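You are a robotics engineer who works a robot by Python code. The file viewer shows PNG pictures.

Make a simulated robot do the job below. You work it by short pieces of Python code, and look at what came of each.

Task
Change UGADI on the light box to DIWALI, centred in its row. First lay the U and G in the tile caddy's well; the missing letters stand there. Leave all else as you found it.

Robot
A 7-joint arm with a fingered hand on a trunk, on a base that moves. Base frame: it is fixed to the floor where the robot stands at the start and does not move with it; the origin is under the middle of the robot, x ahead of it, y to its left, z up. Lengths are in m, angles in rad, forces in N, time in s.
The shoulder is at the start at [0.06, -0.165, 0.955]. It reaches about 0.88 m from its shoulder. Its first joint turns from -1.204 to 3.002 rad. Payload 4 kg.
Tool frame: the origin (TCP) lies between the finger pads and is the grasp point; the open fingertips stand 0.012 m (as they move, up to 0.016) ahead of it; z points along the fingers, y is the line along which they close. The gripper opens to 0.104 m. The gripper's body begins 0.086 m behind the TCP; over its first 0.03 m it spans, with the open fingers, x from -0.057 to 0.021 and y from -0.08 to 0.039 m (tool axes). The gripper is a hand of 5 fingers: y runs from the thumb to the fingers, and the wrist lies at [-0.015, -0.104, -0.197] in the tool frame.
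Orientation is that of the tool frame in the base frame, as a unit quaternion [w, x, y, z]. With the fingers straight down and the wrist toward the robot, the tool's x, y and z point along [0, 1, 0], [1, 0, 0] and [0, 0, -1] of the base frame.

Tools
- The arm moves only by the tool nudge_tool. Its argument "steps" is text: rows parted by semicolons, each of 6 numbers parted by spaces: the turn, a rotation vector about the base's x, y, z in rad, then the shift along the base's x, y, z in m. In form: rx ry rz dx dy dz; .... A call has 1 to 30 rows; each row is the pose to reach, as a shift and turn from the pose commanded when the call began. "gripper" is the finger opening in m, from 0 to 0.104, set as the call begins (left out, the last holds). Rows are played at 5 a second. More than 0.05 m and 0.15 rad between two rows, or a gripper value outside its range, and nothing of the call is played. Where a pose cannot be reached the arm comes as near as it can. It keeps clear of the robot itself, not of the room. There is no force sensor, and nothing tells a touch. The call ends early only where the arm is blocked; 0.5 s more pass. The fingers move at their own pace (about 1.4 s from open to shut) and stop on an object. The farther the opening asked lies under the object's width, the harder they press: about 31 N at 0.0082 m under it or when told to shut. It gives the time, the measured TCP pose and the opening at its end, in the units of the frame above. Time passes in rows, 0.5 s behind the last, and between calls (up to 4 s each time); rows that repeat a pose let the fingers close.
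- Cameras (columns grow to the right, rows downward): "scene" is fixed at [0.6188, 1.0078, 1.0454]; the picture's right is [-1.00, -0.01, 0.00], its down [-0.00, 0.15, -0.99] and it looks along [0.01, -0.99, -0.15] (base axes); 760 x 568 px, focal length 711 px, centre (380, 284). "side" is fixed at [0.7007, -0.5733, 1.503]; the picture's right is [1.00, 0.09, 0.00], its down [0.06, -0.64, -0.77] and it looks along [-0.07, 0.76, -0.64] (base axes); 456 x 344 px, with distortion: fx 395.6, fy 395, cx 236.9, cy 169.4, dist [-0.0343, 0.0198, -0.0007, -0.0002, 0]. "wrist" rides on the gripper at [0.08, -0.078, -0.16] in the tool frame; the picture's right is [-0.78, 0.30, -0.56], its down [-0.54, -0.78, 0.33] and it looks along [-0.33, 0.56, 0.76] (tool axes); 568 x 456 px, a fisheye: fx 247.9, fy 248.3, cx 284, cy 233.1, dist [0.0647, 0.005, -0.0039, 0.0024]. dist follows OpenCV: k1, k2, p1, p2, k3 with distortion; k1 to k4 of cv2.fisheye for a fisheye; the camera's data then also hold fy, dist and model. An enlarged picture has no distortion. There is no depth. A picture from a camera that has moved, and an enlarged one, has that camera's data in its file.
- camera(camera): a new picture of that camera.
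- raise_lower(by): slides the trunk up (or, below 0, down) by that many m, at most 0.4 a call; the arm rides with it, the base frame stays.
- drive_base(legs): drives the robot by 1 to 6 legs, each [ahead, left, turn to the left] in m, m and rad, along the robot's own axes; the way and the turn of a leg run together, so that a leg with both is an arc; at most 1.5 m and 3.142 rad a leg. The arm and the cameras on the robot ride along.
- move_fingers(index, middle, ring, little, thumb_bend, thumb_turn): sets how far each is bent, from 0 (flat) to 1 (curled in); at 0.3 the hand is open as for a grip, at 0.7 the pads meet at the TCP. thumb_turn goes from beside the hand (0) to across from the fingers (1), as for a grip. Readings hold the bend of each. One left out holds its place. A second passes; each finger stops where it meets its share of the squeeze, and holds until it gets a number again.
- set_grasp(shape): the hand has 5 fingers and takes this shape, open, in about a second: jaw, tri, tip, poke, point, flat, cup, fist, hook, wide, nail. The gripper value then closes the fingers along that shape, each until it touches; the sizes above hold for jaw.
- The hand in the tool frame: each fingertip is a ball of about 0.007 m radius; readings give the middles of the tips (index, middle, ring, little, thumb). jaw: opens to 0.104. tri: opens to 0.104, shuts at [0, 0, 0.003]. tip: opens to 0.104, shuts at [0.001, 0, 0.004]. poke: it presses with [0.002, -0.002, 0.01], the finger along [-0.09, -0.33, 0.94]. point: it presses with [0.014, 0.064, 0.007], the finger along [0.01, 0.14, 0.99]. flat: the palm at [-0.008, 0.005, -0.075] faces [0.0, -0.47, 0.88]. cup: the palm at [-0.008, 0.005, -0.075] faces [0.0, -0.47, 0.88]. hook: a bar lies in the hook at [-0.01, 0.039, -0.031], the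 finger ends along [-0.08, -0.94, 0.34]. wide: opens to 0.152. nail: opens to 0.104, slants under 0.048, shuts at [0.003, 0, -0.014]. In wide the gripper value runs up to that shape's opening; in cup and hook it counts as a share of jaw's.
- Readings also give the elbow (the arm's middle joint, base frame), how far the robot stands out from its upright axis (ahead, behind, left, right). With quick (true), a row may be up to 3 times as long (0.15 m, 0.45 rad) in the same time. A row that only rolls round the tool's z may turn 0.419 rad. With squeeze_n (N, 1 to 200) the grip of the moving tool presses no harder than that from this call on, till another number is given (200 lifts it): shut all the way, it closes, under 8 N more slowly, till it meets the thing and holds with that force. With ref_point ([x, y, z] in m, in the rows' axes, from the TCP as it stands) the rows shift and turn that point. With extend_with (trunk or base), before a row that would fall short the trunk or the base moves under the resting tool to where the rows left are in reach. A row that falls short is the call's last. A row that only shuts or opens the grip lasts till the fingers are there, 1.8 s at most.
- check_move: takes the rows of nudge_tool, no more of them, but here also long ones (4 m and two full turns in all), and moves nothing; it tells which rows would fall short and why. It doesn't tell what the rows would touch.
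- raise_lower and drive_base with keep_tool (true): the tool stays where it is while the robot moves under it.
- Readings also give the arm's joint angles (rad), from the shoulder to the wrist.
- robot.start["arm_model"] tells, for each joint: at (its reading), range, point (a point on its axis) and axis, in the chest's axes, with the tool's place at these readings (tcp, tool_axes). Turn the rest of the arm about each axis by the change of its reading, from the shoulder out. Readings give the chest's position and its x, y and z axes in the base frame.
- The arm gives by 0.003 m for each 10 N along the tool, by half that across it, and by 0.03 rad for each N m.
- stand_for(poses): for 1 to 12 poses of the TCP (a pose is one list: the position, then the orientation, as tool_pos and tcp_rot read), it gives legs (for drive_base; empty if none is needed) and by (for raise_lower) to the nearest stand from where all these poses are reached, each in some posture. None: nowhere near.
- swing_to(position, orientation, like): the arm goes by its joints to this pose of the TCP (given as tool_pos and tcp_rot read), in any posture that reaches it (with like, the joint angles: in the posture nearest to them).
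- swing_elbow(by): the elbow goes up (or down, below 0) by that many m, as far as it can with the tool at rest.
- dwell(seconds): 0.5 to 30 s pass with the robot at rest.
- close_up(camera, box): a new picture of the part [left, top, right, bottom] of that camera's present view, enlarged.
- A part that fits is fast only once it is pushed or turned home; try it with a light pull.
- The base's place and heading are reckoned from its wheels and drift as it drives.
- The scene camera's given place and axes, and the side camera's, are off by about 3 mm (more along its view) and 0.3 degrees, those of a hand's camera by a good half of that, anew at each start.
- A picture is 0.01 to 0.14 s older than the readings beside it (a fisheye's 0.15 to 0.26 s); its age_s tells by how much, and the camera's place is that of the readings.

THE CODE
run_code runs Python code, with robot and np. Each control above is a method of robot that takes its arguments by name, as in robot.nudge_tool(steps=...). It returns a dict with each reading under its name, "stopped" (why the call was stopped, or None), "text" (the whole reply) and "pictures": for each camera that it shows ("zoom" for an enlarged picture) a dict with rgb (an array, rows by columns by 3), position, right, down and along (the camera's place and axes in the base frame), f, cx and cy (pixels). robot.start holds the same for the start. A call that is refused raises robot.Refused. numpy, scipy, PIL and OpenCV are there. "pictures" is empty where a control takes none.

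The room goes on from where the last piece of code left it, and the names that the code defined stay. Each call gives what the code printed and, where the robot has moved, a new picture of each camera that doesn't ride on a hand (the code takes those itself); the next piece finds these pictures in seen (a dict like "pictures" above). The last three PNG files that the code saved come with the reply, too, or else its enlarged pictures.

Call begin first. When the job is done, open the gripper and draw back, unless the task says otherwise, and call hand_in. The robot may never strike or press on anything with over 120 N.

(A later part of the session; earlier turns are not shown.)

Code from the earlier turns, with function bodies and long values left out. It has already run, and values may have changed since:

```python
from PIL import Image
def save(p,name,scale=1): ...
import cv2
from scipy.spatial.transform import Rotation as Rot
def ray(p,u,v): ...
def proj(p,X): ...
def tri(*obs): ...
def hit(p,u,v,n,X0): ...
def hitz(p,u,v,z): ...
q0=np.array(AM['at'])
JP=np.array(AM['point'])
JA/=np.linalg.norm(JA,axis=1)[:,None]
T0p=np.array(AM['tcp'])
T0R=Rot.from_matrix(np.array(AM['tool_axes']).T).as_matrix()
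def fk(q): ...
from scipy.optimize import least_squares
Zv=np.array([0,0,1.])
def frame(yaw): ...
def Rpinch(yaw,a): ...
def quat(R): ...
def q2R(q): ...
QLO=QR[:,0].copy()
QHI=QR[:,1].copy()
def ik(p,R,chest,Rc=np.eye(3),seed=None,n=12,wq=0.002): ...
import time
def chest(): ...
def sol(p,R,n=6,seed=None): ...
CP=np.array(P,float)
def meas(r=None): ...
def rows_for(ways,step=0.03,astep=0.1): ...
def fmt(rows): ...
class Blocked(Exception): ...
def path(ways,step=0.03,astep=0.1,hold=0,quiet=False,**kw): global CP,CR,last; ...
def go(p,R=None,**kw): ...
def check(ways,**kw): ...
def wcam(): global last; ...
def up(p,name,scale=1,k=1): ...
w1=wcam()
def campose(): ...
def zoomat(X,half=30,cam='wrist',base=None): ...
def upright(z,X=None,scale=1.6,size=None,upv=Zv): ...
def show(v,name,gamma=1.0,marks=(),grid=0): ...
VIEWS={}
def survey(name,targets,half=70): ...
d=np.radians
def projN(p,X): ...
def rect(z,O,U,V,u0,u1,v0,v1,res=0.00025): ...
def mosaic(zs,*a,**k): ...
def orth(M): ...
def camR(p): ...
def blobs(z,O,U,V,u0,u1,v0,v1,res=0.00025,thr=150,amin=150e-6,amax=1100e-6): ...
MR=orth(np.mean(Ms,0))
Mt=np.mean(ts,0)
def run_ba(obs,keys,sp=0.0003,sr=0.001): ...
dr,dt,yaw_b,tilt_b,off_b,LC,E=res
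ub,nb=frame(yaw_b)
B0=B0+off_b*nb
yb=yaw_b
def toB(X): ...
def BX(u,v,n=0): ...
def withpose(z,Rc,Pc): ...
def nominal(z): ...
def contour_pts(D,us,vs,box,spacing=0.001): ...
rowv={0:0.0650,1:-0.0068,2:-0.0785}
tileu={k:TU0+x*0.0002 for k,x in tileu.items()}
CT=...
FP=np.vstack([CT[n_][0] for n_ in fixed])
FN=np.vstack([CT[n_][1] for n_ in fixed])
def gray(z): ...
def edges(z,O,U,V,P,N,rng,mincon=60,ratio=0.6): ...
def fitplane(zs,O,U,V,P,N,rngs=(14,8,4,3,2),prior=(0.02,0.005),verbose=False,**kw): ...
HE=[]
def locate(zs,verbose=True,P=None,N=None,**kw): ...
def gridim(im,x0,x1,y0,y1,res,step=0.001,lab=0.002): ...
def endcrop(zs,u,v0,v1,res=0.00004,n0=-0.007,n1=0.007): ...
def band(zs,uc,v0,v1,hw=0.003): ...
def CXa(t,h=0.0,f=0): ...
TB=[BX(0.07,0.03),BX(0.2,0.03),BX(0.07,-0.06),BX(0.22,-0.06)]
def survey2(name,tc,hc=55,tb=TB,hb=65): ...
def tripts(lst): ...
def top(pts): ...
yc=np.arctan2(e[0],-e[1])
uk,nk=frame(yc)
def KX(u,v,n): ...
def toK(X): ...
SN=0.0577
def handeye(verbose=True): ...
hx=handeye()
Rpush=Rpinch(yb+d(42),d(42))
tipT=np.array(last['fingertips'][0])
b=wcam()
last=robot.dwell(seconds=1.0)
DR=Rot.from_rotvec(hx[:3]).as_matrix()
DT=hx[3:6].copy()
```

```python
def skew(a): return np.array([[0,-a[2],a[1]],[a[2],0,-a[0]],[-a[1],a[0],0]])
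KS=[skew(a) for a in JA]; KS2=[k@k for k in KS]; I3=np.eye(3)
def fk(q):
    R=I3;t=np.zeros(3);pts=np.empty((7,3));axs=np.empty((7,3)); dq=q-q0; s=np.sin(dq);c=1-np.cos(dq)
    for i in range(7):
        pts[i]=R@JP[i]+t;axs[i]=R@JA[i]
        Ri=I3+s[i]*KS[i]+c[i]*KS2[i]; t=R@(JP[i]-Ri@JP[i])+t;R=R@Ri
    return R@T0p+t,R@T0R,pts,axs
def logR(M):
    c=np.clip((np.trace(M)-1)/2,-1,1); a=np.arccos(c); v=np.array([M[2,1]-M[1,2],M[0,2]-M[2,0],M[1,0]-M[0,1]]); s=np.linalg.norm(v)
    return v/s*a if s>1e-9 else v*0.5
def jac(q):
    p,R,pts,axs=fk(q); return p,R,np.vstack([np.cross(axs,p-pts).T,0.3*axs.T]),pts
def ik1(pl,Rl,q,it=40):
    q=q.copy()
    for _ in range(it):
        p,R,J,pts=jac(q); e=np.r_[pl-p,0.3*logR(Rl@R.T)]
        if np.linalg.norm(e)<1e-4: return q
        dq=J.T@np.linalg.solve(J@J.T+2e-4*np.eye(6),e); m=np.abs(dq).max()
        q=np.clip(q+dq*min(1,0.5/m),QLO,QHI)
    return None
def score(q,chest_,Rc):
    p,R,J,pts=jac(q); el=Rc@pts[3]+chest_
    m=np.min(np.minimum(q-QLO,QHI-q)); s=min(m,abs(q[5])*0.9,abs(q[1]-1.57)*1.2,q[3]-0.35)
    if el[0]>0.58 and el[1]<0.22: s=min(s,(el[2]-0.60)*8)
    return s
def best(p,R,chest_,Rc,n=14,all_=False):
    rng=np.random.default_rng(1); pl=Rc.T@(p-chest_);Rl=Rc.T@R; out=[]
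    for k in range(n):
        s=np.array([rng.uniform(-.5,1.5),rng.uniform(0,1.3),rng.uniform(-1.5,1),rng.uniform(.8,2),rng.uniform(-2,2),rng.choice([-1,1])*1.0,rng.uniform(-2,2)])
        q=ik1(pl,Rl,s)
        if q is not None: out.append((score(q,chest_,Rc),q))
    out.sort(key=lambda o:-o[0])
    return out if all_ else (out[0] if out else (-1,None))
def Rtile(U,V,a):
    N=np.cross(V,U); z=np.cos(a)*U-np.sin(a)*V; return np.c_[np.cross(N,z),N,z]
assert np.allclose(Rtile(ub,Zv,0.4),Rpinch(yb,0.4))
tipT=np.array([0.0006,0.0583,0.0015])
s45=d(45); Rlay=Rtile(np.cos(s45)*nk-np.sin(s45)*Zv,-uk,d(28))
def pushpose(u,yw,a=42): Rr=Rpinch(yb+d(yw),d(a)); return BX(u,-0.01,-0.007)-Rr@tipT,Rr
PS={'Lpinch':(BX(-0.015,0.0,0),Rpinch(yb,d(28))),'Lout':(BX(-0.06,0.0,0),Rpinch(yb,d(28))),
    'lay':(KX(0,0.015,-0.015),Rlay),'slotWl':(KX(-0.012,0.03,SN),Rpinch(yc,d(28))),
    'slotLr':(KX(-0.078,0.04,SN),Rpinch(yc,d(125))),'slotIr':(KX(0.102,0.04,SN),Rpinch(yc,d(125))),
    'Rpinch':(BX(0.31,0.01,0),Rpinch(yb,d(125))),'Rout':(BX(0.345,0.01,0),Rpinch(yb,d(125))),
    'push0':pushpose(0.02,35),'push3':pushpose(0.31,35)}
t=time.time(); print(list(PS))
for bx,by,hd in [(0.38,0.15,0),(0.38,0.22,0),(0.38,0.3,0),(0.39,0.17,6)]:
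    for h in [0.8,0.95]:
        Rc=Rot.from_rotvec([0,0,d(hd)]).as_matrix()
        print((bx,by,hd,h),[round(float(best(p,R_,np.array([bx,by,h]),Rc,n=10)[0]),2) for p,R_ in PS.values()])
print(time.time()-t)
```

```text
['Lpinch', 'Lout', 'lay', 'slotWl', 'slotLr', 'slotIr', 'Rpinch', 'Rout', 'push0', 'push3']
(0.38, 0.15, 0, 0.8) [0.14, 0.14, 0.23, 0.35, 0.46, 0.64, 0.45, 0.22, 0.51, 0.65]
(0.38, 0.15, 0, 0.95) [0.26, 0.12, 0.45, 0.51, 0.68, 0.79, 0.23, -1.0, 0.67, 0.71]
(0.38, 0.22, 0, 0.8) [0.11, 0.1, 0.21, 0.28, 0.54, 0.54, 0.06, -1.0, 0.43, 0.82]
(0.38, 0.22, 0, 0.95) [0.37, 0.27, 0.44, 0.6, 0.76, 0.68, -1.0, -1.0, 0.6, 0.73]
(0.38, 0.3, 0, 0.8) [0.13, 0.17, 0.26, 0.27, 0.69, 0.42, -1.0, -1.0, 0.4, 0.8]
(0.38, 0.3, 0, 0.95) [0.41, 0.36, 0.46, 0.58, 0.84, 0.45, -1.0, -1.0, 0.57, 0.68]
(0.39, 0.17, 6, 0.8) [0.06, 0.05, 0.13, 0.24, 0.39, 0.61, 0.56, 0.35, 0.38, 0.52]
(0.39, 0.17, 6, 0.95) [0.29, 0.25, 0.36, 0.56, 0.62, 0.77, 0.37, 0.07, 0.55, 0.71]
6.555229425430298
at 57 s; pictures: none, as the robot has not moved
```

```python
go([0.90,0.05,0.80],quiet=True)
last=robot.drive_base(legs=[[0,-0.14,0]]); print(last['text']); STAND=1
CP,CR=meas()
c,Rc=chest()
for nm in ['Lpinch','push0','push3','lay','slotWl']:
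    print(nm)
    for s_,q in best(*PS[nm],c,Rc,n=20,all_=True)[:3]: print('   ',round(s_,2),q.round(2),(Rc@fk(q)[2][3]+c).round(2))
```

```text
t: 62.4
tool_pos: [0.8967, -0.0891, 0.8013]
tcp_rot: [0.388, 0.275, 0.871, -0.122]
finger_gap: 0.0912
shape: tip
bend: [0.31, 0.93, 0.95, 0.96, 0.35, 0.97]
fingertips: [[0.0006, 0.0583, 0.0015], [-0.0075, -0.0039, -0.0466], [-0.0249, -0.0079, -0.0549], [-0.0355, -0.0076, -0.0624], [-0.0001, -0.0583, 0.0012]]
joint angles: [-0.063, 2.121, -0.412, 2.082, -0.332, -0.131, 1.225]
elbow: [0.4736, -0.1502, 1.135]
trunk travel left (down, up): [-0.459, 0.451]
robot x, y, heading: [0.3779, 0.3078, 0.007]
stands out: [0.562, 0.24, 0.24, 0.537]
chest position: [0.3814, 0.3021, 0.9656]
chest axes: [[1.0, 0.0038, -0.0013], [-0.0038, 1.0, 0.0038], [0.0013, -0.0038, 1.0]]
Lpinch
    0.47 [ 0.61  0.15 -0.87  1.43 -0.62 -1.54  0.12] [0.65 0.1  0.7 ]
    0.43 [ 0.66  0.18 -0.95  1.43 -0.56 -1.57  0.17] [0.66 0.09 0.7 ]
    0.43 [ 0.66  0.18 -0.95  1.43 -0.56 -1.58  0.17] [0.66 0.09 0.7 ]
push0
    0.59 [ 1.24  0.93 -1.82  1.92  0.04 -0.92  0.59] [ 0.65 -0.12  0.89]
    0.59 [ 0.7   0.9  -1.12  1.92  0.08 -0.94  0.15] [ 0.59 -0.12  0.8 ]
    0.59 [ 0.33  0.67 -0.6   1.92  0.1  -0.97 -0.3 ] [ 0.55 -0.06  0.71]
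push3
    0.76 [ 0.42  0.45  0.34  1.29  0.77 -0.95 -1.68] [ 0.58 -0.01  0.69]
    0.67 [ 0.36  0.7   0.01  1.29  0.96 -0.75 -1.44] [ 0.55 -0.08  0.73]
    0.66 [ 0.36  0.72 -0.01  1.29  0.97 -0.73 -1.43] [ 0.55 -0.08  0.73]
lay
    0.51 [ 0.32  1.14 -0.85  2.    0.59 -1.46 -2.28] [ 0.5  -0.16  0.82]
    0.47 [ 0.47  1.18 -1.05  2.    0.63 -1.41 -2.21] [ 0.52 -0.17  0.84]
    0.47 [ 0.48  1.18 -1.06  2.    0.63 -1.41 -2.21] [ 0.52 -0.17  0.84]
slotWl
    0.62 [-0.12  0.36 -0.21  1.89 -0.7  -0.99 -0.11] [0.42 0.02 0.65]
    0.62 [ 0.2   0.84 -0.83  1.89 -0.51 -1.33  0.4 ] [ 0.5  -0.1   0.73]
    0.62 [ 0.19  0.83 -0.82  1.89 -0.51 -1.32  0.39] [ 0.5  -0.1   0.73]
at 62 s; pictures: scene, side
```

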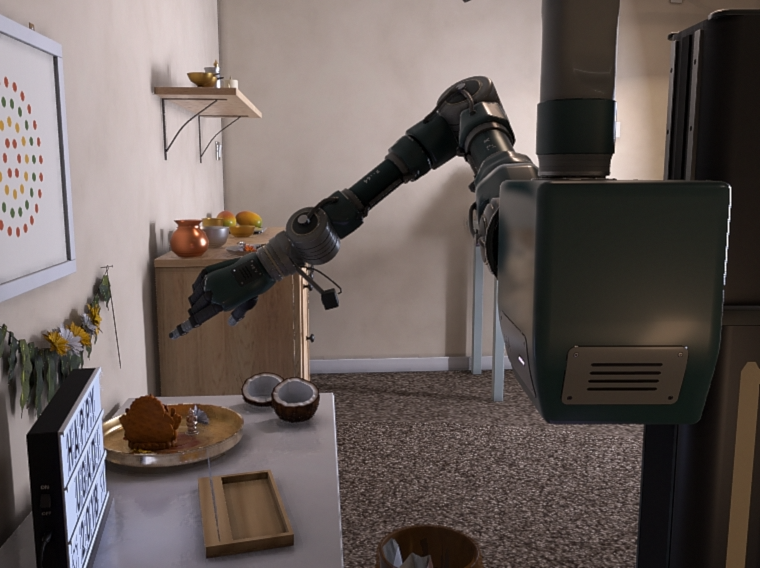

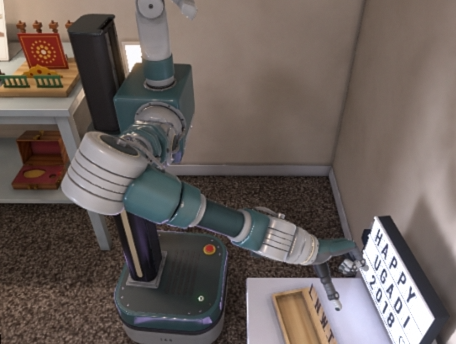

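```python
def qnow(): return np.array(last['joint angles'])
def swing(p,R_,like,do=True):
    global CP,CR,last
    c,Rc=chest(); q1=ik1(Rc.T@(np.array(p)-c),Rc.T@R_,np.array(like,float)); qa=qnow(); print('target q',q1.round(2))
    for s in np.linspace(0,1,7):
        pp,RR,pts,_=fk(qa+(q1-qa)*s); print('  tcp',(Rc@pp+c).round(2),'cam',(Rc@(pp+RR@Mt)+c).round(2),'elbow',(Rc@pts[3]+c).round(2))
    if do:
        last=robot.swing_to(position=[float(x) for x in p],orientation=quat(R_),like=[float(x) for x in q1]); CP,CR=np.array(p,float),R_.copy()
        print(last['stopped'],last['tool_pos'],last['joint angles'])
Rpush=Rpinch(yb+d(35),d(42))
swing([0.91,0.08,0.80],Rpush,[0.6,0.8,-0.9,2.0,0.08,-0.95,0.0])
last=robot.dwell(seconds=0.6)
b=wcam(); zs=[zoomat(X,half=70,base=b) for X in TB]
c_,info=locate(zs,rngs=(30,20,14,8,4,3,2))
```

```text
target q [ 0.77  1.13 -0.74  2.32  0.56 -1.24 -0.08]
  tcp [ 0.9  -0.09  0.8 ] cam [ 0.71 -0.05  0.85] elbow [ 0.47 -0.16  1.13]
  tcp [ 0.91 -0.09  0.82] cam [ 0.72 -0.04  0.84] elbow [ 0.45 -0.18  1.08]
  tcp [ 0.92 -0.09  0.82] cam [ 0.74 -0.02  0.82] elbow [ 0.45 -0.2   1.03]
  tcp [ 0.92 -0.08  0.81] cam [0.75 0.01 0.82] elbow [ 0.46 -0.2   0.98]
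  tcp [ 0.92 -0.04  0.8 ] cam [0.75 0.05 0.82] elbow [ 0.48 -0.2   0.93]
  tcp [0.92 0.01 0.8 ] cam [0.75 0.1  0.83] elbow [ 0.52 -0.19  0.89]
  tcp [0.91 0.08 0.8 ] cam [0.73 0.14 0.85] elbow [ 0.56 -0.16  0.86]
None [0.9092, 0.0793, 0.8001] [0.761, 1.127, -0.723, 2.32, 0.571, -1.253, -0.093]
fit n 5406/5406 rms 0.08 bias -0.01 drot [ 0.5 -1.4  1.5] dpos [-0.59  0.08  2.17] sd [0.03 0.08 0.07 0.01 0.   0.01]
at 68 s; pictures: scene, side, 147_zoom.png, 148_zoom.png, 149_zoom.png
```

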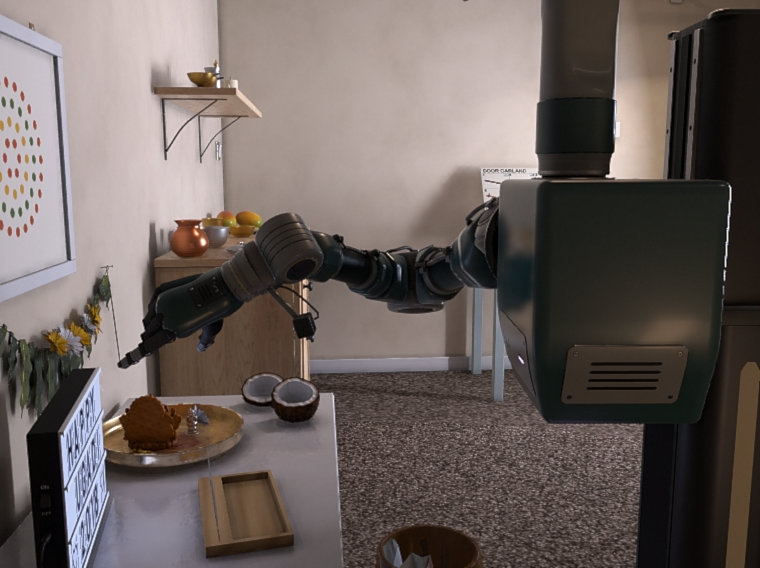

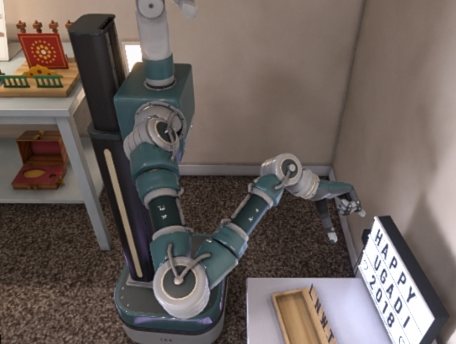

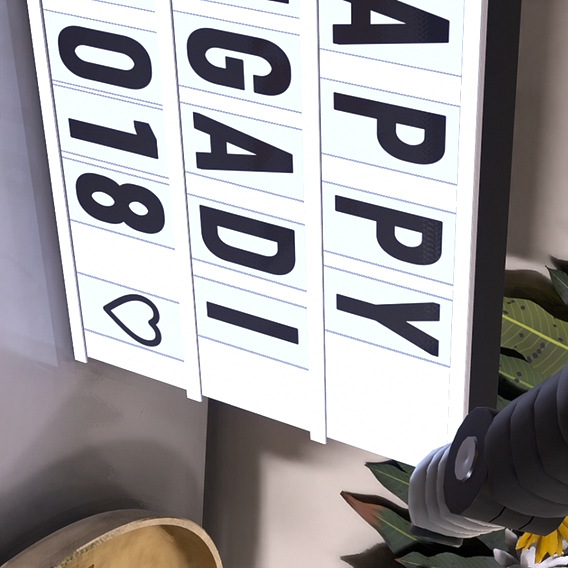

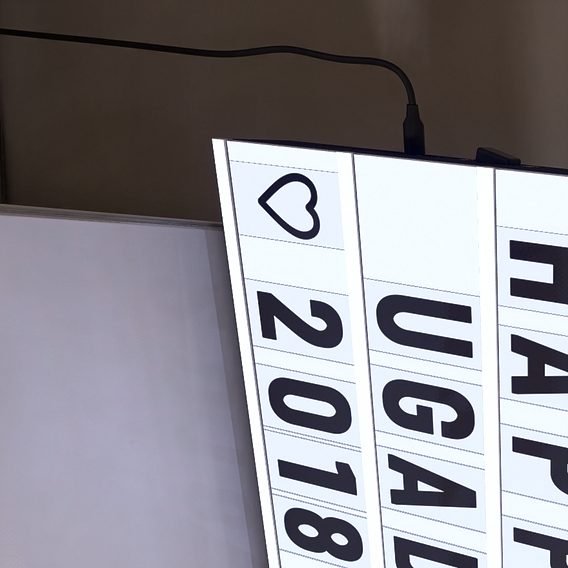

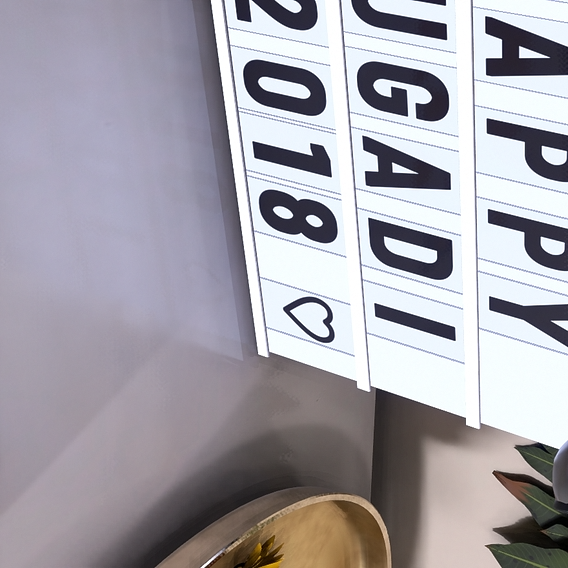

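```python
TC_R=MR@DR; TC_t=Mt+MR@DT     # true camera in tool frame
def tool_of(z):
    Rt=camR(z)@TC_R.T; return z['position']-Rt@TC_t,Rt
def fakebase():
    p,Rm=meas(); b={k:v for k,v in w1.items()}; b['position']=p+Rm@Mt; b['right'],b['down'],b['along']=(Rm@MR).T; return b
def blank(): Image.new('RGB',(8,8)).save('a.png')
def fix(targets,half=90,extra=(),verbose=False):
    b=fakebase()
    zs=[zoomat(X,half=half,base=b) for X in targets]+[zoomat(X,half=h,base=b) for X,h in extra]
    c,info=locate(zs,verbose=verbose,rngs=(20,14,8,4,3,2))
    if info['n']<400 or info['rms']>0.25 or info['n']<0.85*info['of']: print('POOR FIX',info)
    p,Rt=tool_of(c[0]); return p,Rt,c
def tipgo(u,v,n,**kw): return go(BX(u,v,n)-Rpush@tipT,Rpush,**kw)
log=[]
for u in [0.12,0.09,0.06,0.03,0.06,0.061,0.062,0.061]:
    tipgo(u,-0.012,-0.022,step=0.015 if len(log) else 0.03,hold=2,quiet=True)
    p,Rt,c_=fix([BX(0.06,0.0),BX(0.17,-0.07)])
    tp=toB(p+Rt@tipT)*1e3; pm,Rm=meas()
    log.append(tp); print(u,'tip',tp.round(2),'reading',(toB(pm+Rm@tipT)*1e3).round(1),'rot',(logR(Rt@CR.T)*1e3).round(1),last['joint angles'],last['chest position'][2])
X=p+Rt@np.array(last['fingertips'][0])
zt=zoomat(X,half=48); zt=withpose(zt,camR(c_[0]),c_[0]['position'])
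zsc=zoomat(X,half=64,cam='scene'); zsd=zoomat(X,half=38,cam='side')
def drawball(v,X,r=0.007,col=(255,0,0)):
    im=np.ascontiguousarray(v['rgb']); dd=X-v['position']; D=np.linalg.norm(dd); dd/=D
    a=np.cross(dd,[0.3,0.2,1]);a/=np.linalg.norm(a);b=np.cross(dd,a); t=np.linspace(0,2*np.pi,48)
    for q in projN(v,X+r/np.sqrt(1-(r/D)**2)*(np.cos(t)[:,None]*a+np.sin(t)[:,None]*b)): cv2.circle(im,(int(q[0]),int(q[1])),1,col,-1)
    v['rgb']=im; return v
for z,nm,s_ in [(zt,'a',2.5),(zsc,'b',3),(zsd,'c',4)]:
    v=upright(z,X,scale=s_,size=(600,600)); show(drawball(v,X),nm+'.png',0.7)
```

```text
POOR FIX {'n': 1647, 'of': 1740, 'rms': 0.297814374090005, 'bias': np.float64(0.013318818389377847), 'x': array([ 0.    , -0.0005, -0.0009, -0.0001, -0.0001,  0.0017,  0.0133]), 'sd': array([0.0001, 0.0004, 0.0002, 0.    , 0.    , 0.    , 0.0118])}
0.12 tip [119.67 -12.62 -21.71] reading [119.2 -11.  -23.1] rot [-0.7  3.5  2.2] [0.473, 1.035, -0.812, 1.845, 0.25, -0.703, -0.087] 0.9654
0.09 tip [ 88.72 -12.15 -22.04] reading [ 89.3 -11.1 -22.4] rot [-1.4  7.3  0.3] [0.463, 0.981, -0.812, 1.894, 0.19, -0.785, -0.065] 0.9654
0.06 tip [ 59.15 -10.87 -22.52] reading [ 59.2 -10.6 -24.8] rot [-0.9  5.8  0.4] [0.473, 0.935, -0.841, 1.939, 0.138, -0.866, -0.031] 0.9649
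0.03 tip [ 30.1  -11.3  -22.92] reading [ 29.9 -10.9 -23. ] rot [-1.3  5.1 -0.3] [0.469, 0.876, -0.853, 1.972, 0.089, -0.941, -0.023] 0.9649
POOR FIX {'n': 1482, 'of': 1517, 'rms': 0.38122475391051486, 'bias': np.float64(0.03349185725655519), 'x': array([ 0.0003, -0.0008,  0.0003,  0.    , -0.0005,  0.0007,  0.0335]), 'sd': array([0.0001, 0.0004, 0.0003, 0.    , 0.    , 0.    , 0.014 ])}
0.06 tip [ 59.71 -12.44 -22.62] reading [ 61.5 -11.7 -22.4] rot [-0.7  5.5 -0.3] [0.468, 0.934, -0.836, 1.934, 0.14, -0.86, -0.037] 0.9649
0.061 tip [ 61.18 -13.28 -22.48] reading [ 60.9 -12.8 -23.1] rot [-1.   5.9  0.7] [0.466, 0.935, -0.834, 1.934, 0.138, -0.859, -0.037] 0.9649
0.062 tip [ 61.63 -12.84 -22.33] reading [ 60.4 -13.  -23.7] rot [-0.9  5.7  0.8] [0.468, 0.937, -0.834, 1.932, 0.141, -0.857, -0.038] 0.9649
0.061 tip [ 61.18 -12.32 -22.51] reading [ 60.  -12.5 -23.9] rot [-0.8  5.6  0.8] [0.468, 0.937, -0.834, 1.934, 0.141, -0.859, -0.037] 0.9649
at 83 s; pictures: scene, side, a.png, b.png, c.png
```

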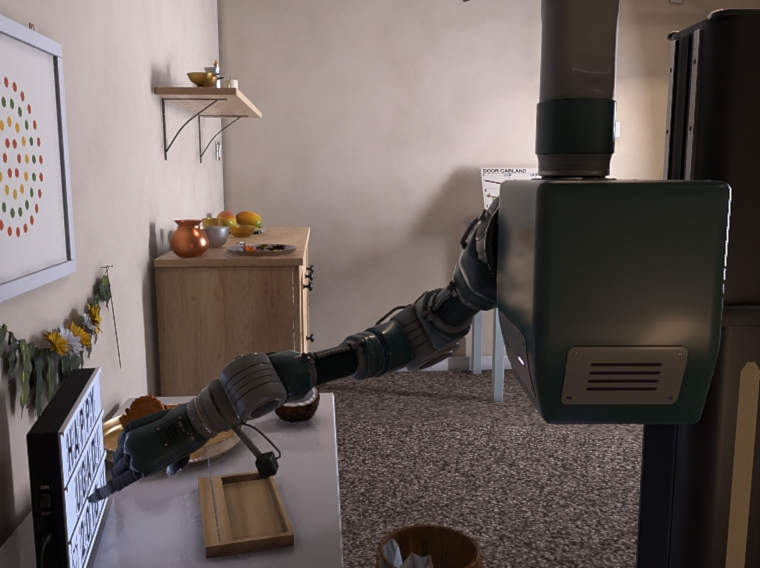

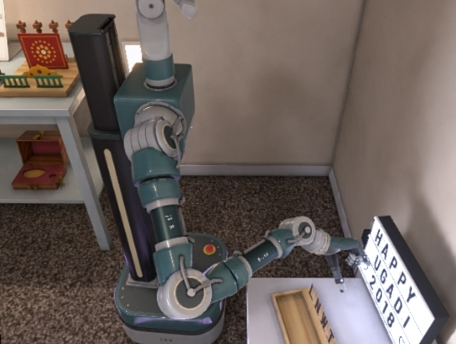

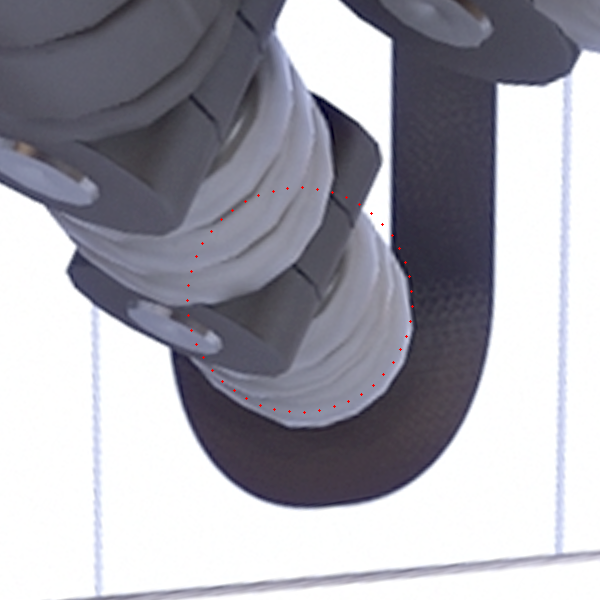

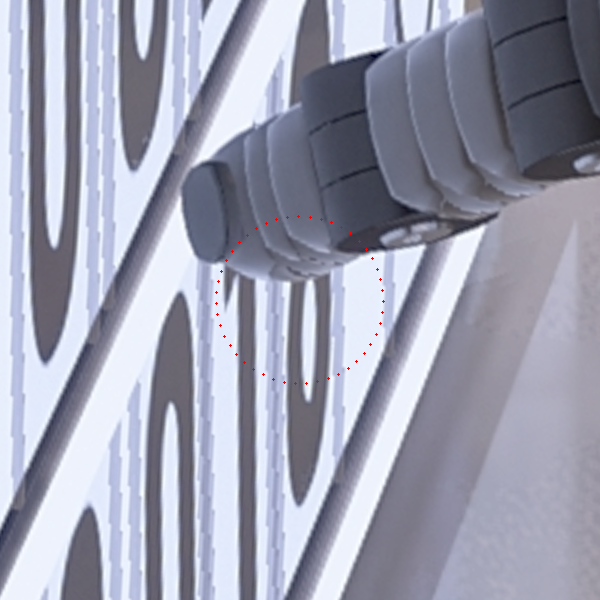

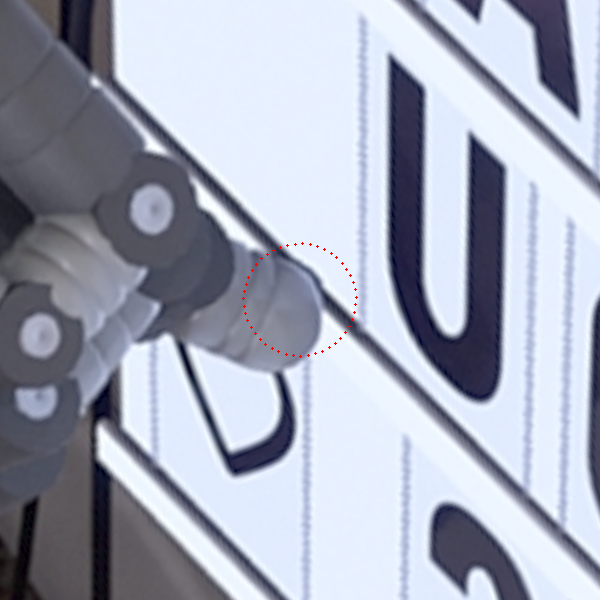

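```python
def coarse(zs,P,N,rng=0.012,st=0.0004,O=None,U=None,V=None):
    O=B0 if O is None else O; U=ub if U is None else U; V=Zv if V is None else V
    X=O+P[:,:1]*U+P[:,1:]*V; Nw=N[:,:1]*U+N[:,1:]*V
    dd=X.mean(0)-zs[0]['position'];dd/=np.linalg.norm(dd); a=np.cross(dd,Zv);a/=np.linalg.norm(a);b=np.cross(dd,a)
    gs=np.arange(-rng,rng+1e-9,st); sc_=np.zeros((len(gs),len(gs)))
    for z in zs:
        g=gray(z);H,W=g.shape; qo=projN(z,X+0.0012*Nw); qi=projN(z,X-0.0012*Nw)
        ja=(projN(z,X+1e-3*a)-projN(z,X))*1e3; jb=(projN(z,X+1e-3*b)-projN(z,X))*1e3
        for i,sa in enumerate(gs):
            for j,sb in enumerate(gs):
                s=ja*sa+jb*sb; A=(qo+s).astype(int);B=(qi+s).astype(int)
                ok=(A[:,0]>=0)&(A[:,0]<W)&(A[:,1]>=0)&(A[:,1]<H)&(B[:,0]>=0)&(B[:,0]<W)&(B[:,1]>=0)&(B[:,1]<H)
                sc_[i,j]+=(g[A[ok,1],A[ok,0]]-g[B[ok,1],B[ok,0]]).sum()
    i,j=np.unravel_index(sc_.argmax(),sc_.shape); return a*gs[i]+b*gs[j]
def locate_fixed(zs):
    Rc=camR(zs[0]);Pc=zs[0]['position']
    sh=coarse(zs,FP,FN); print('coarse',sh*1e3)
    O,U,V,info=fitplane(zs,B0+sh,ub,Zv,FP,FN,verbose=True,prior=(0.007,0.004),rngs=(4,3,2,2),mincon=40,ratio=0.75)
    A=np.c_[ub,Zv,np.cross(ub,Zv)]@np.c_[U,V,np.cross(U,V)].T
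    return A@Rc,B0+A@(Pc-O)
zs1=[zsc]+[zoomat(X_,half=64,cam='scene') for X_ in [BX(0.15,0.07),BX(0.1,-0.07)]]
SC=locate_fixed(zs1)
zs2=[zsd]+[zoomat(X_,half=38,cam='side') for X_ in [BX(0.07,0.06),BX(0.2,0.06),BX(0.2,-0.06),BX(0.07,-0.07)]]
SD=locate_fixed(zs2)
zsc2=withpose(zsc,*SC); zsd2=withpose(zsd,*SD)
vs_=[upright(z,X,scale=s_,size=(600,600)) for z,s_ in [(zt,2.5),(zsc2,3.4),(zsd2,5.5)]]
Image.fromarray(np.hstack([drawball(dict(v,rgb=v['rgb'].copy()),X)['rgb'] for v in vs_])).save('a.png')
print([v['f']/np.linalg.norm(X-v['position'])/1e3 for v in vs_], last['fingertips'][0])
```

```text
coarse [ 1.786  -3.0526  8.5025]
fit n 2420/2425 rms 0.14 bias -0.25 drot [-3.9 -0.5  4. ] dpos [-2.67  6.15  3.06] sd [0.1  0.05 0.03 0.04 0.09 0.04]
coarse [-4.8151  1.1884 -1.0014]
fit n 4571/4580 rms 0.16 bias -0.15 drot [0.2 1.7 3.9] dpos [-1.59 -2.93  3.87] sd [0.07 0.05 0.07 0.03 0.05 0.08]
[np.float64(16.02807577910656), np.float64(13.608857377844094), np.float64(11.064480146179172)] [0.0006, 0.0583, 0.0015]
at 87 s; pictures: a.png
```

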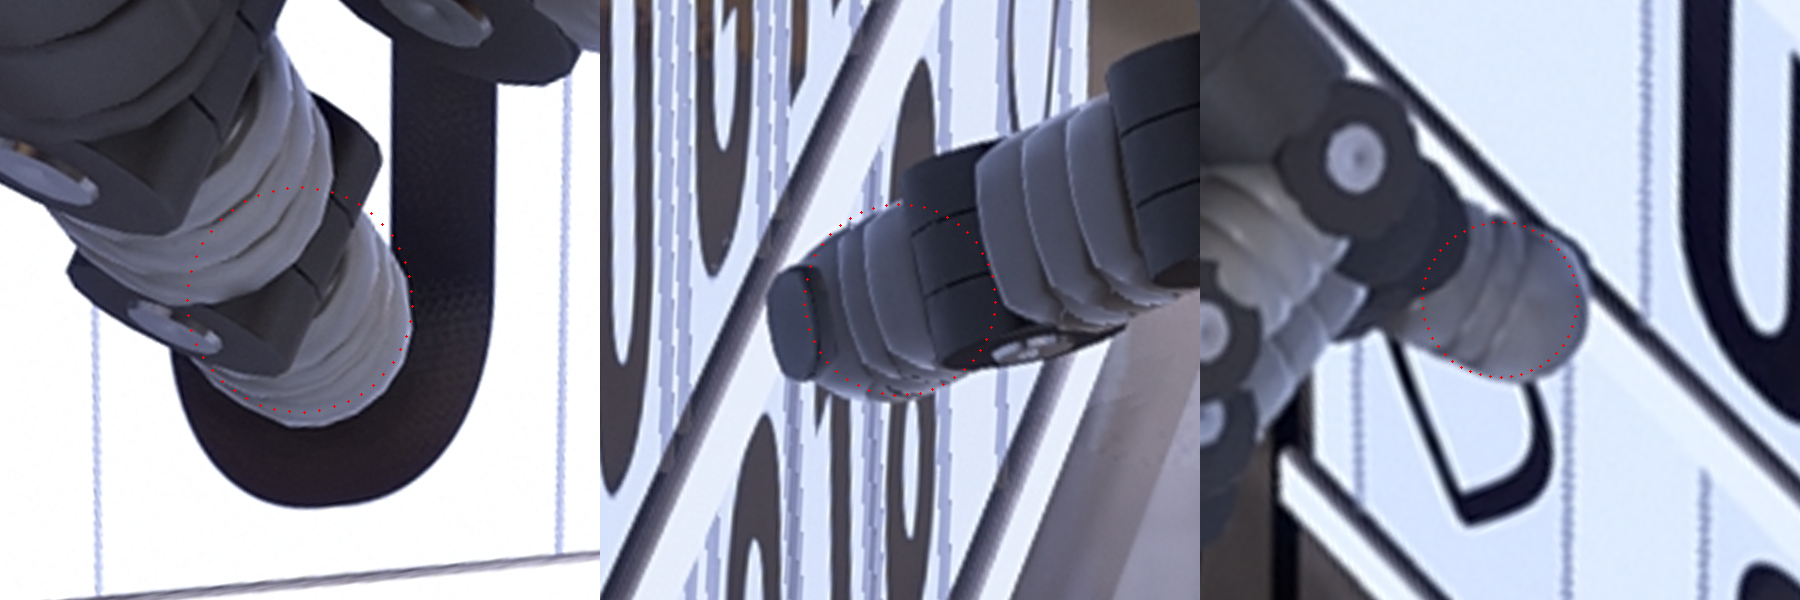

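```python
TT={n_:(CT[n_][0]-[tileu[n_],rowv[1]],CT[n_][1]) for n_ in ['U','G','A','D','I']}
def fittile(zs,n_,O,U=None,V=None,rngs=(10,6,3,2),prior=(0.03,0.003),verbose=False,**kw):
    return fitplane(zs,O,ub if U is None else U,Zv if V is None else V,*TT[n_],rngs=rngs,prior=prior,verbose=verbose,**kw)
def descr(O,U,V,to=None):
    to=to or toB; o=to(O); uu=to(O+U)-o; vv=to(O+V)-o
    return 'c %s roll %.2f yaw %.2f lean %.2f'%((o*1e3).round(2),np.degrees(uu[1]),np.degrees(uu[2]),np.degrees(vv[2]))
def boxcheck():
    zs=[withpose(zoomat(X_,half=64,cam='scene'),*SC) for X_ in [BX(0.15,0.07)]]+[withpose(zoomat(X_,half=50,cam='side'),*SD) for X_ in [BX(0.15,0.0)]]
    O,U,V,info=fitplane(zs,B0,ub,Zv,FP,FN,prior=(0.02,0.005),rngs=(10,6,3,2),mincon=40,ratio=0.75)
    return descr(O+0.15*U,U,V)+' n%d'%info['n']
def settle(s=0.6):
    global last
    last=robot.dwell(seconds=s)
print(boxcheck())
for n in [-0.0125,-0.0115,-0.011,-0.0105,-0.010]:
    tipgo(0.074,-0.012,n,step=0.004,hold=1,quiet=True); settle()
    p,Rt,c_=fix([BX(0.06,0.0),BX(0.17,-0.07)],extra=[(BX(0.07,-0.007),48)])
    O,U,V,info=fittile(c_,'U',BX(tileu['U'],rowv[1]))
    print(n,'tip',(toB(p+Rt@np.array(last['fingertips'][0]))*1e3).round(2),last['fingertips'][0],'| U',descr(O,U,V),info['n'],round(info['rms'],2),'| box',boxcheck())
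blank()
```

```text
c [150.    -0.02   0.04] roll 0.00 yaw 0.00 lean 0.00 n2228
-0.0125 tip [ 73.88 -11.89 -12.01] [0.0006, 0.0583, 0.0015] | U c [70.04 -6.04 -2.44] roll 0.06 yaw 1.08 lean 0.19 234 0.13 | box c [150.    -0.02   0.04] roll 0.00 yaw 0.00 lean 0.00 n2222
-0.0115 tip [ 73.55 -12.68 -11.25] [0.0006, 0.0583, 0.0015] | U c [70.07 -6.13 -2.19] roll 0.07 yaw 0.99 lean 0.16 237 0.18 | box c [150.    -0.02   0.04] roll 0.00 yaw 0.00 lean 0.00 n2221
-0.011 tip [ 73.47 -12.42 -10.55] [0.0006, 0.0583, 0.0015] | U c [70.33 -6.39 -0.85] roll 0.04 yaw 0.76 lean 0.72 245 0.14 | box c [150.    -0.02   0.04] roll 0.00 yaw 0.00 lean 0.00 n2221
-0.0105 tip [ 73.25 -13.21 -10.02] [0.0006, 0.0583, 0.0015] | U c [69.94 -6.11 -1.34] roll 0.23 yaw 0.78 lean 0.12 219 0.29 | box c [150.01  -0.02   0.05] roll 0.00 yaw 0.00 lean 0.01 n2218
-0.01 tip [ 75.28 -12.19 -10.04] [0.0001, 0.0563, 0.0026] | U c [70.07 -6.11 -1.24] roll -0.11 yaw 0.91 lean 0.83 217 0.16 | box c [150.    -0.02   0.04] roll 0.00 yaw 0.00 lean 0.00 n2222
at 101 s; pictures: scene, side, a.png
```

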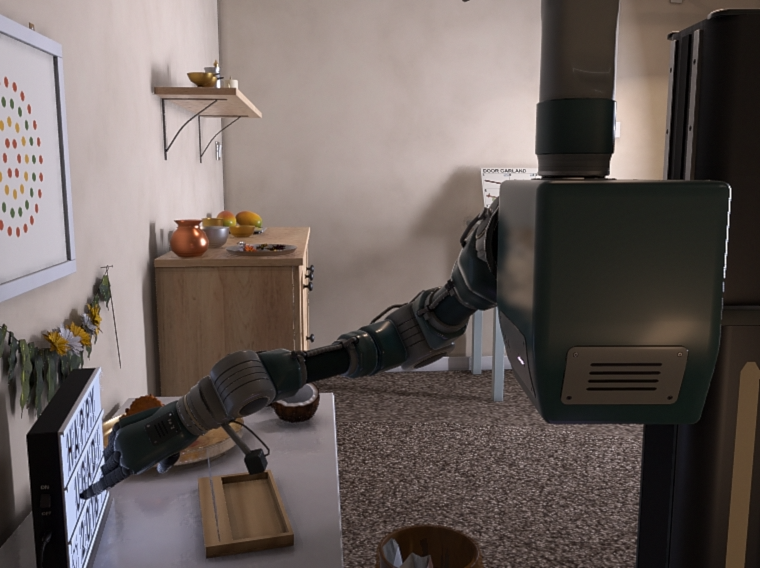

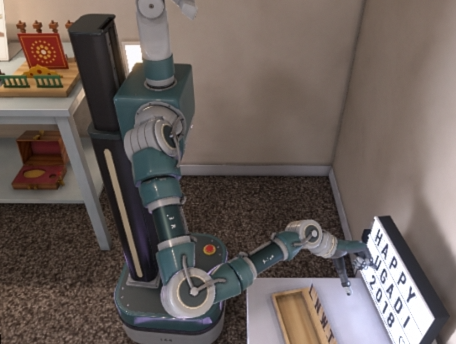

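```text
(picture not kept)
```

```python
for i in range(3):
    p,Rt,c_=fix([BX(0.06,0.0),BX(0.17,-0.07)],verbose=True)
    print((toB(p+Rt@np.array(last['fingertips'][0]))*1e3).round(2),[z['age_s'] for z in c_])
settle(); print(last['fingertips'][0],last['bend'],last['t'])
p,Rt,c_=fix([BX(0.06,0.0),BX(0.17,-0.07)],verbose=True)
print((toB(p+Rt@np.array(last['fingertips'][0]))*1e3).round(2))
X=p+Rt@np.array(last['fingertips'][0])
zsc=withpose(zoomat(X,half=64,cam='scene'),*SC); zsd=withpose(zoomat(X,half=38,cam='side'),*SD)
O,U,V,info=fittile([zsc,zsd],'U',BX(tileu['U'],rowv[1]),rngs=(4,3,2),mincon=40,ratio=0.75); print(descr(O,U,V),info)
Image.fromarray(np.hstack([np.rot90(z['rgb']) for z in c_])).save('a.png')
vs_=[upright(z,X,scale=s_,size=(600,600)) for z,s_ in [(zsc,2),(zsd,3)]]
Image.fromarray(np.hstack([drawball(v,X)['rgb'] for v in vs_])).save('b.png')
```

```text
fit n 1494/1496 rms 0.06 bias 0.02 drot [ 0.7 -0.5  1.2] dpos [0.63 0.31 1.03] sd [0.09 0.4  0.14 0.03 0.01 0.01]
[ 75.3  -12.28 -10.09] [0.234, 0.227]
fit n 1496/1498 rms 0.06 bias 0.03 drot [ 0.7 -0.5  1.2] dpos [0.63 0.32 1.03] sd [0.09 0.4  0.14 0.03 0.01 0.01]
[ 75.31 -12.28 -10.09] [0.214, 0.241]
fit n 1496/1498 rms 0.06 bias 0.04 drot [ 0.6 -0.8  1.2] dpos [0.61 0.32 1.05] sd [0.09 0.4  0.14 0.03 0.01 0.01]
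[ 75.32 -12.28 -10.07] [0.218, 0.211]
[0.0001, 0.0563, 0.0026] [0.31, 0.93, 0.95, 0.96, 0.35, 0.97] 104.3
fit n 1495/1497 rms 0.06 bias 0.03 drot [ 0.7 -0.7  1.2] dpos [0.61 0.31 1.03] sd [0.09 0.4  0.14 0.03 0.01 0.01]
[ 75.31 -12.27 -10.07]
c [70.57 -6.78  0.65] roll 0.13 yaw 0.02 lean 0.00 {'n': 407, 'of': 415, 'rms': 0.09401448173019795, 'bias': np.float64(-0.27777514103166545), 'x': array([-0.0022, -0.0004,  0.0003,  0.0006,  0.0003,  0.    , -0.2778]), 'sd': array([0.0011, 0.0005, 0.0005, 0.    , 0.    , 0.    , 0.0169])}
at 105 s; pictures: scene, side, a.png, b.png
```

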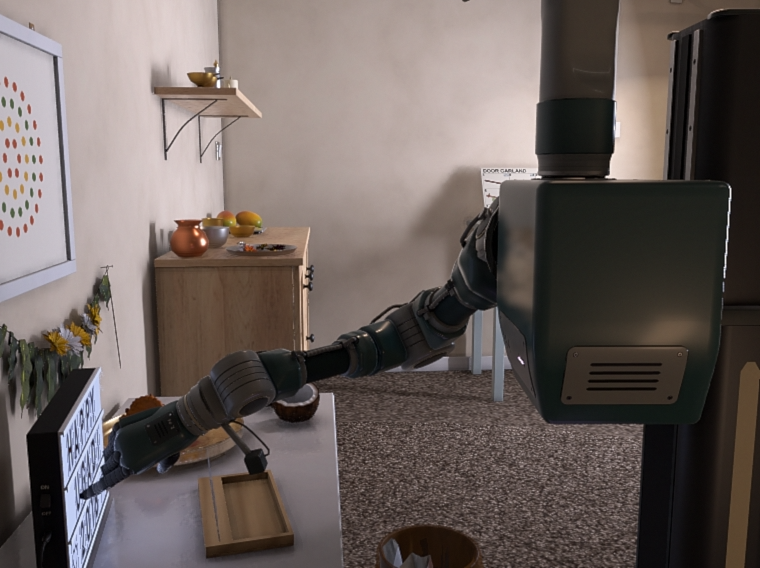

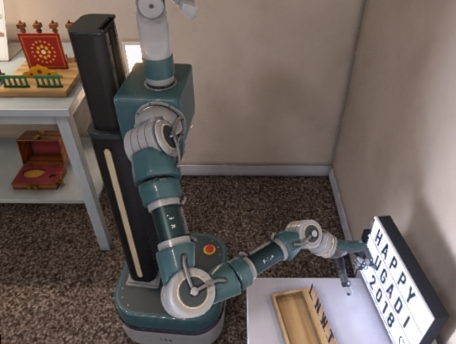

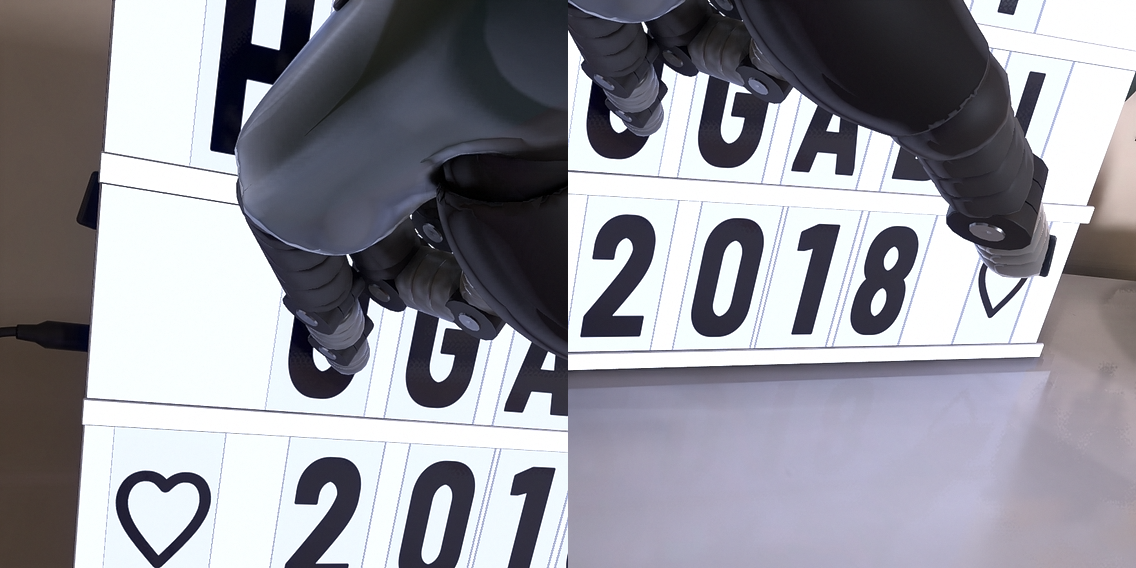

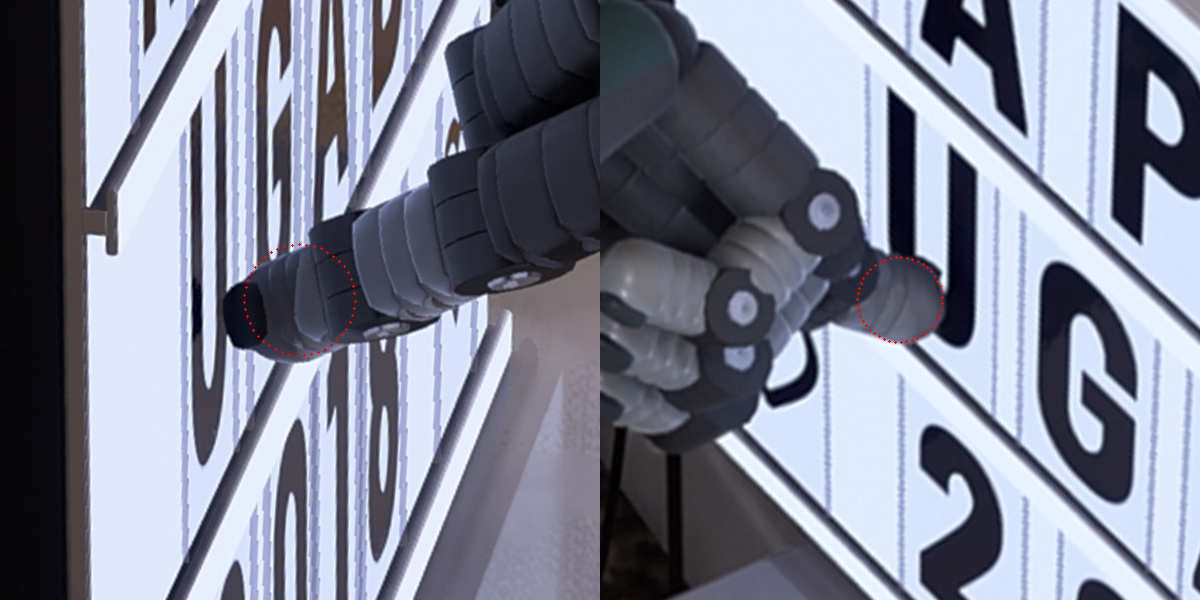

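```python
def settle(s=2.0):
    global last
    last=robot.dwell(seconds=s)
def sidez(u,half=38): return withpose(zoomat(BX(u,rowv[1]),half=half,cam='side'),*SD)
def scenez(u,half=64): return withpose(zoomat(BX(u,rowv[1]),half=half,cam='scene'),*SC)
def findu(zs,n_,u0,u1,n=0.0003):
    P,N=TT[n_]; us=np.arange(u0,u1,0.0003); sc_=np.zeros(len(us))
    for z in zs:
        g=gray(z);H,W=g.shape
        for i,u in enumerate(us):
            X=BX(u,rowv[1],n)+P[:,:1]*ub+P[:,1:]*Zv; Nw=N[:,:1]*ub+N[:,1:]*Zv
            A=projN(z,X+0.001*Nw).astype(int);B=projN(z,X-0.001*Nw).astype(int)
            ok=(A[:,0]>=0)&(A[:,0]<W)&(A[:,1]>=0)&(A[:,1]<H)&(B[:,0]>=0)&(B[:,0]<W)&(B[:,1]>=0)&(B[:,1]<H)
            sc_[i]+=(g[A[ok,1],A[ok,0]]-g[B[ok,1],B[ok,0]]).sum()
    return us[sc_.argmax()],sc_.max()/len(P)
def rowpic(zs,name='a.png',u0=-0.04,u1=0.335,res=0.0003,v0=-0.05,v1=0.04):
    im=gridim(mosaic(zs,B0,ub,Zv,u0,u1,v0,v1,res=res),u0,u1,v0,v1,res,0.005,0.02)
    if name: Image.fromarray(im).save(name)
    return im
tipgo(0.062,-0.012,-0.010,step=0.003,hold=1); settle()
print(last['fingertips'][0])
zs=[sidez(0.07)]; print(findu(zs,'U',0.03,0.09)); rowpic(zs,u1=0.15,res=0.0002); print(boxcheck())
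```

```text
at [0.9763 0.0754 0.6142] err mm [ 0.9 -0.3 -0.2] rot [0.    0.002 0.001] gap 0.0945 q [0.499, 0.909, -0.841, 1.888, 0.159, -0.85, -0.065] chest z 0.9649
[0.0, 0.0531, 0.0047]
(np.float64(0.07080000000000022), np.float64(168.028359030837))
c [149.99  -0.02   0.06] roll 0.01 yaw -0.01 lean 0.01 n2226
at 111 s; pictures: scene, side, a.png
```

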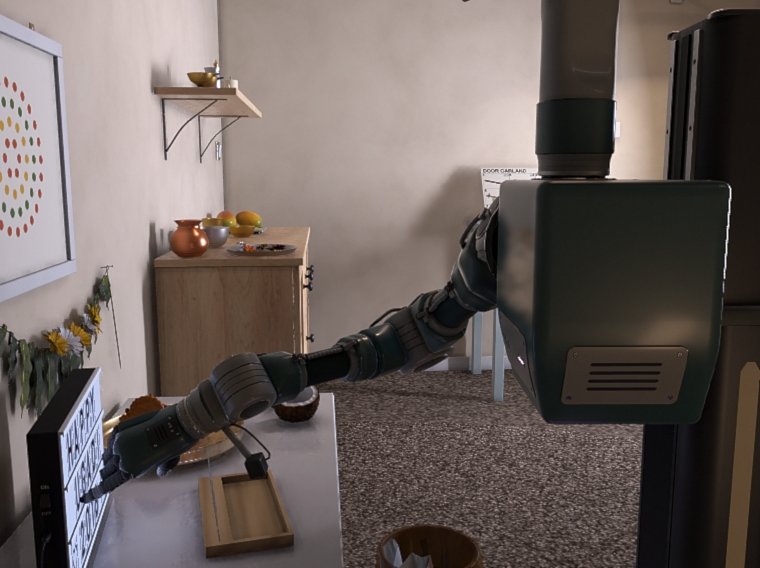

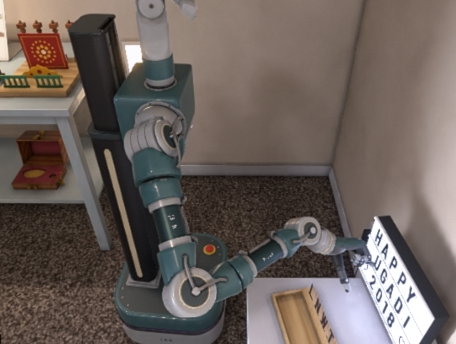

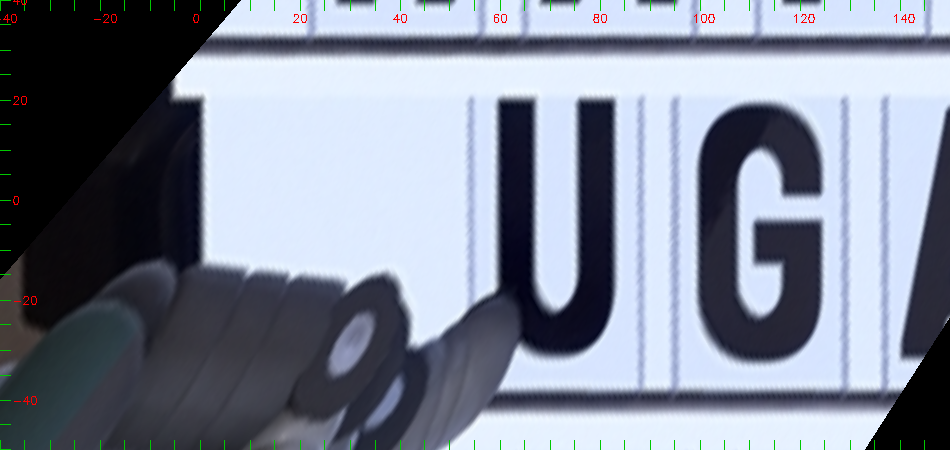

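```python
def tipfix(u=0.06):
    p,Rt,c_=fix([BX(max(u,0.06),0.0),BX(0.17,-0.07)])
    ft=np.array(last['fingertips'][0]); return toB(p+Rt@ft),toB(p+Rt@tipT),c_,p,Rt
a_,b_,c_,p,Rt=tipfix(); print(a_*1e3,b_*1e3,last['fingertips'][0],last['bend'])
X=p+Rt@np.array(last['fingertips'][0])
zsc=scenez(0.06); zsd=sidez(0.06)
O,U,V,info=fittile([zsc,zsd],'U',BX(tileu['U'],rowv[1]),rngs=(4,3,2),mincon=40,ratio=0.75); print(descr(O,U,V))
tipgo(0.062,-0.012,-0.016,step=0.003,hold=1); settle()
a_,b_,c_,p,Rt=tipfix(); print(a_*1e3,b_*1e3,last['fingertips'][0],last['bend'])
vs_=[upright(z,X,scale=s_,size=(600,600)) for z,s_ in [(zsc,2),(zsd,3)]]
Image.fromarray(np.hstack([drawball(v,X)['rgb'] for v in vs_])).save('b.png')
```

```text
[ 68.0662 -14.5737 -11.9696] [ 62.8047 -12.8915  -9.3001] [0.0, 0.0531, 0.0047] [0.32, 0.93, 0.95, 0.96, 0.35, 0.97]
c [70.48 -6.72  0.66] roll 0.02 yaw -0.04 lean 0.02
at [0.9709 0.0734 0.6152] err mm [ 1.4 -0.9  0.8] rot [0.    0.002 0.001] gap 0.0933 q [0.485, 0.922, -0.836, 1.908, 0.154, -0.852, -0.054] chest z 0.9649
[ 66.3412 -12.3627 -16.521 ] [ 63.2317 -12.4525 -14.794 ] [-0.0005, 0.0551, 0.0026] [0.32, 0.93, 0.95, 0.96, 0.35, 0.97]
at 117 s; pictures: scene, side, b.png
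```

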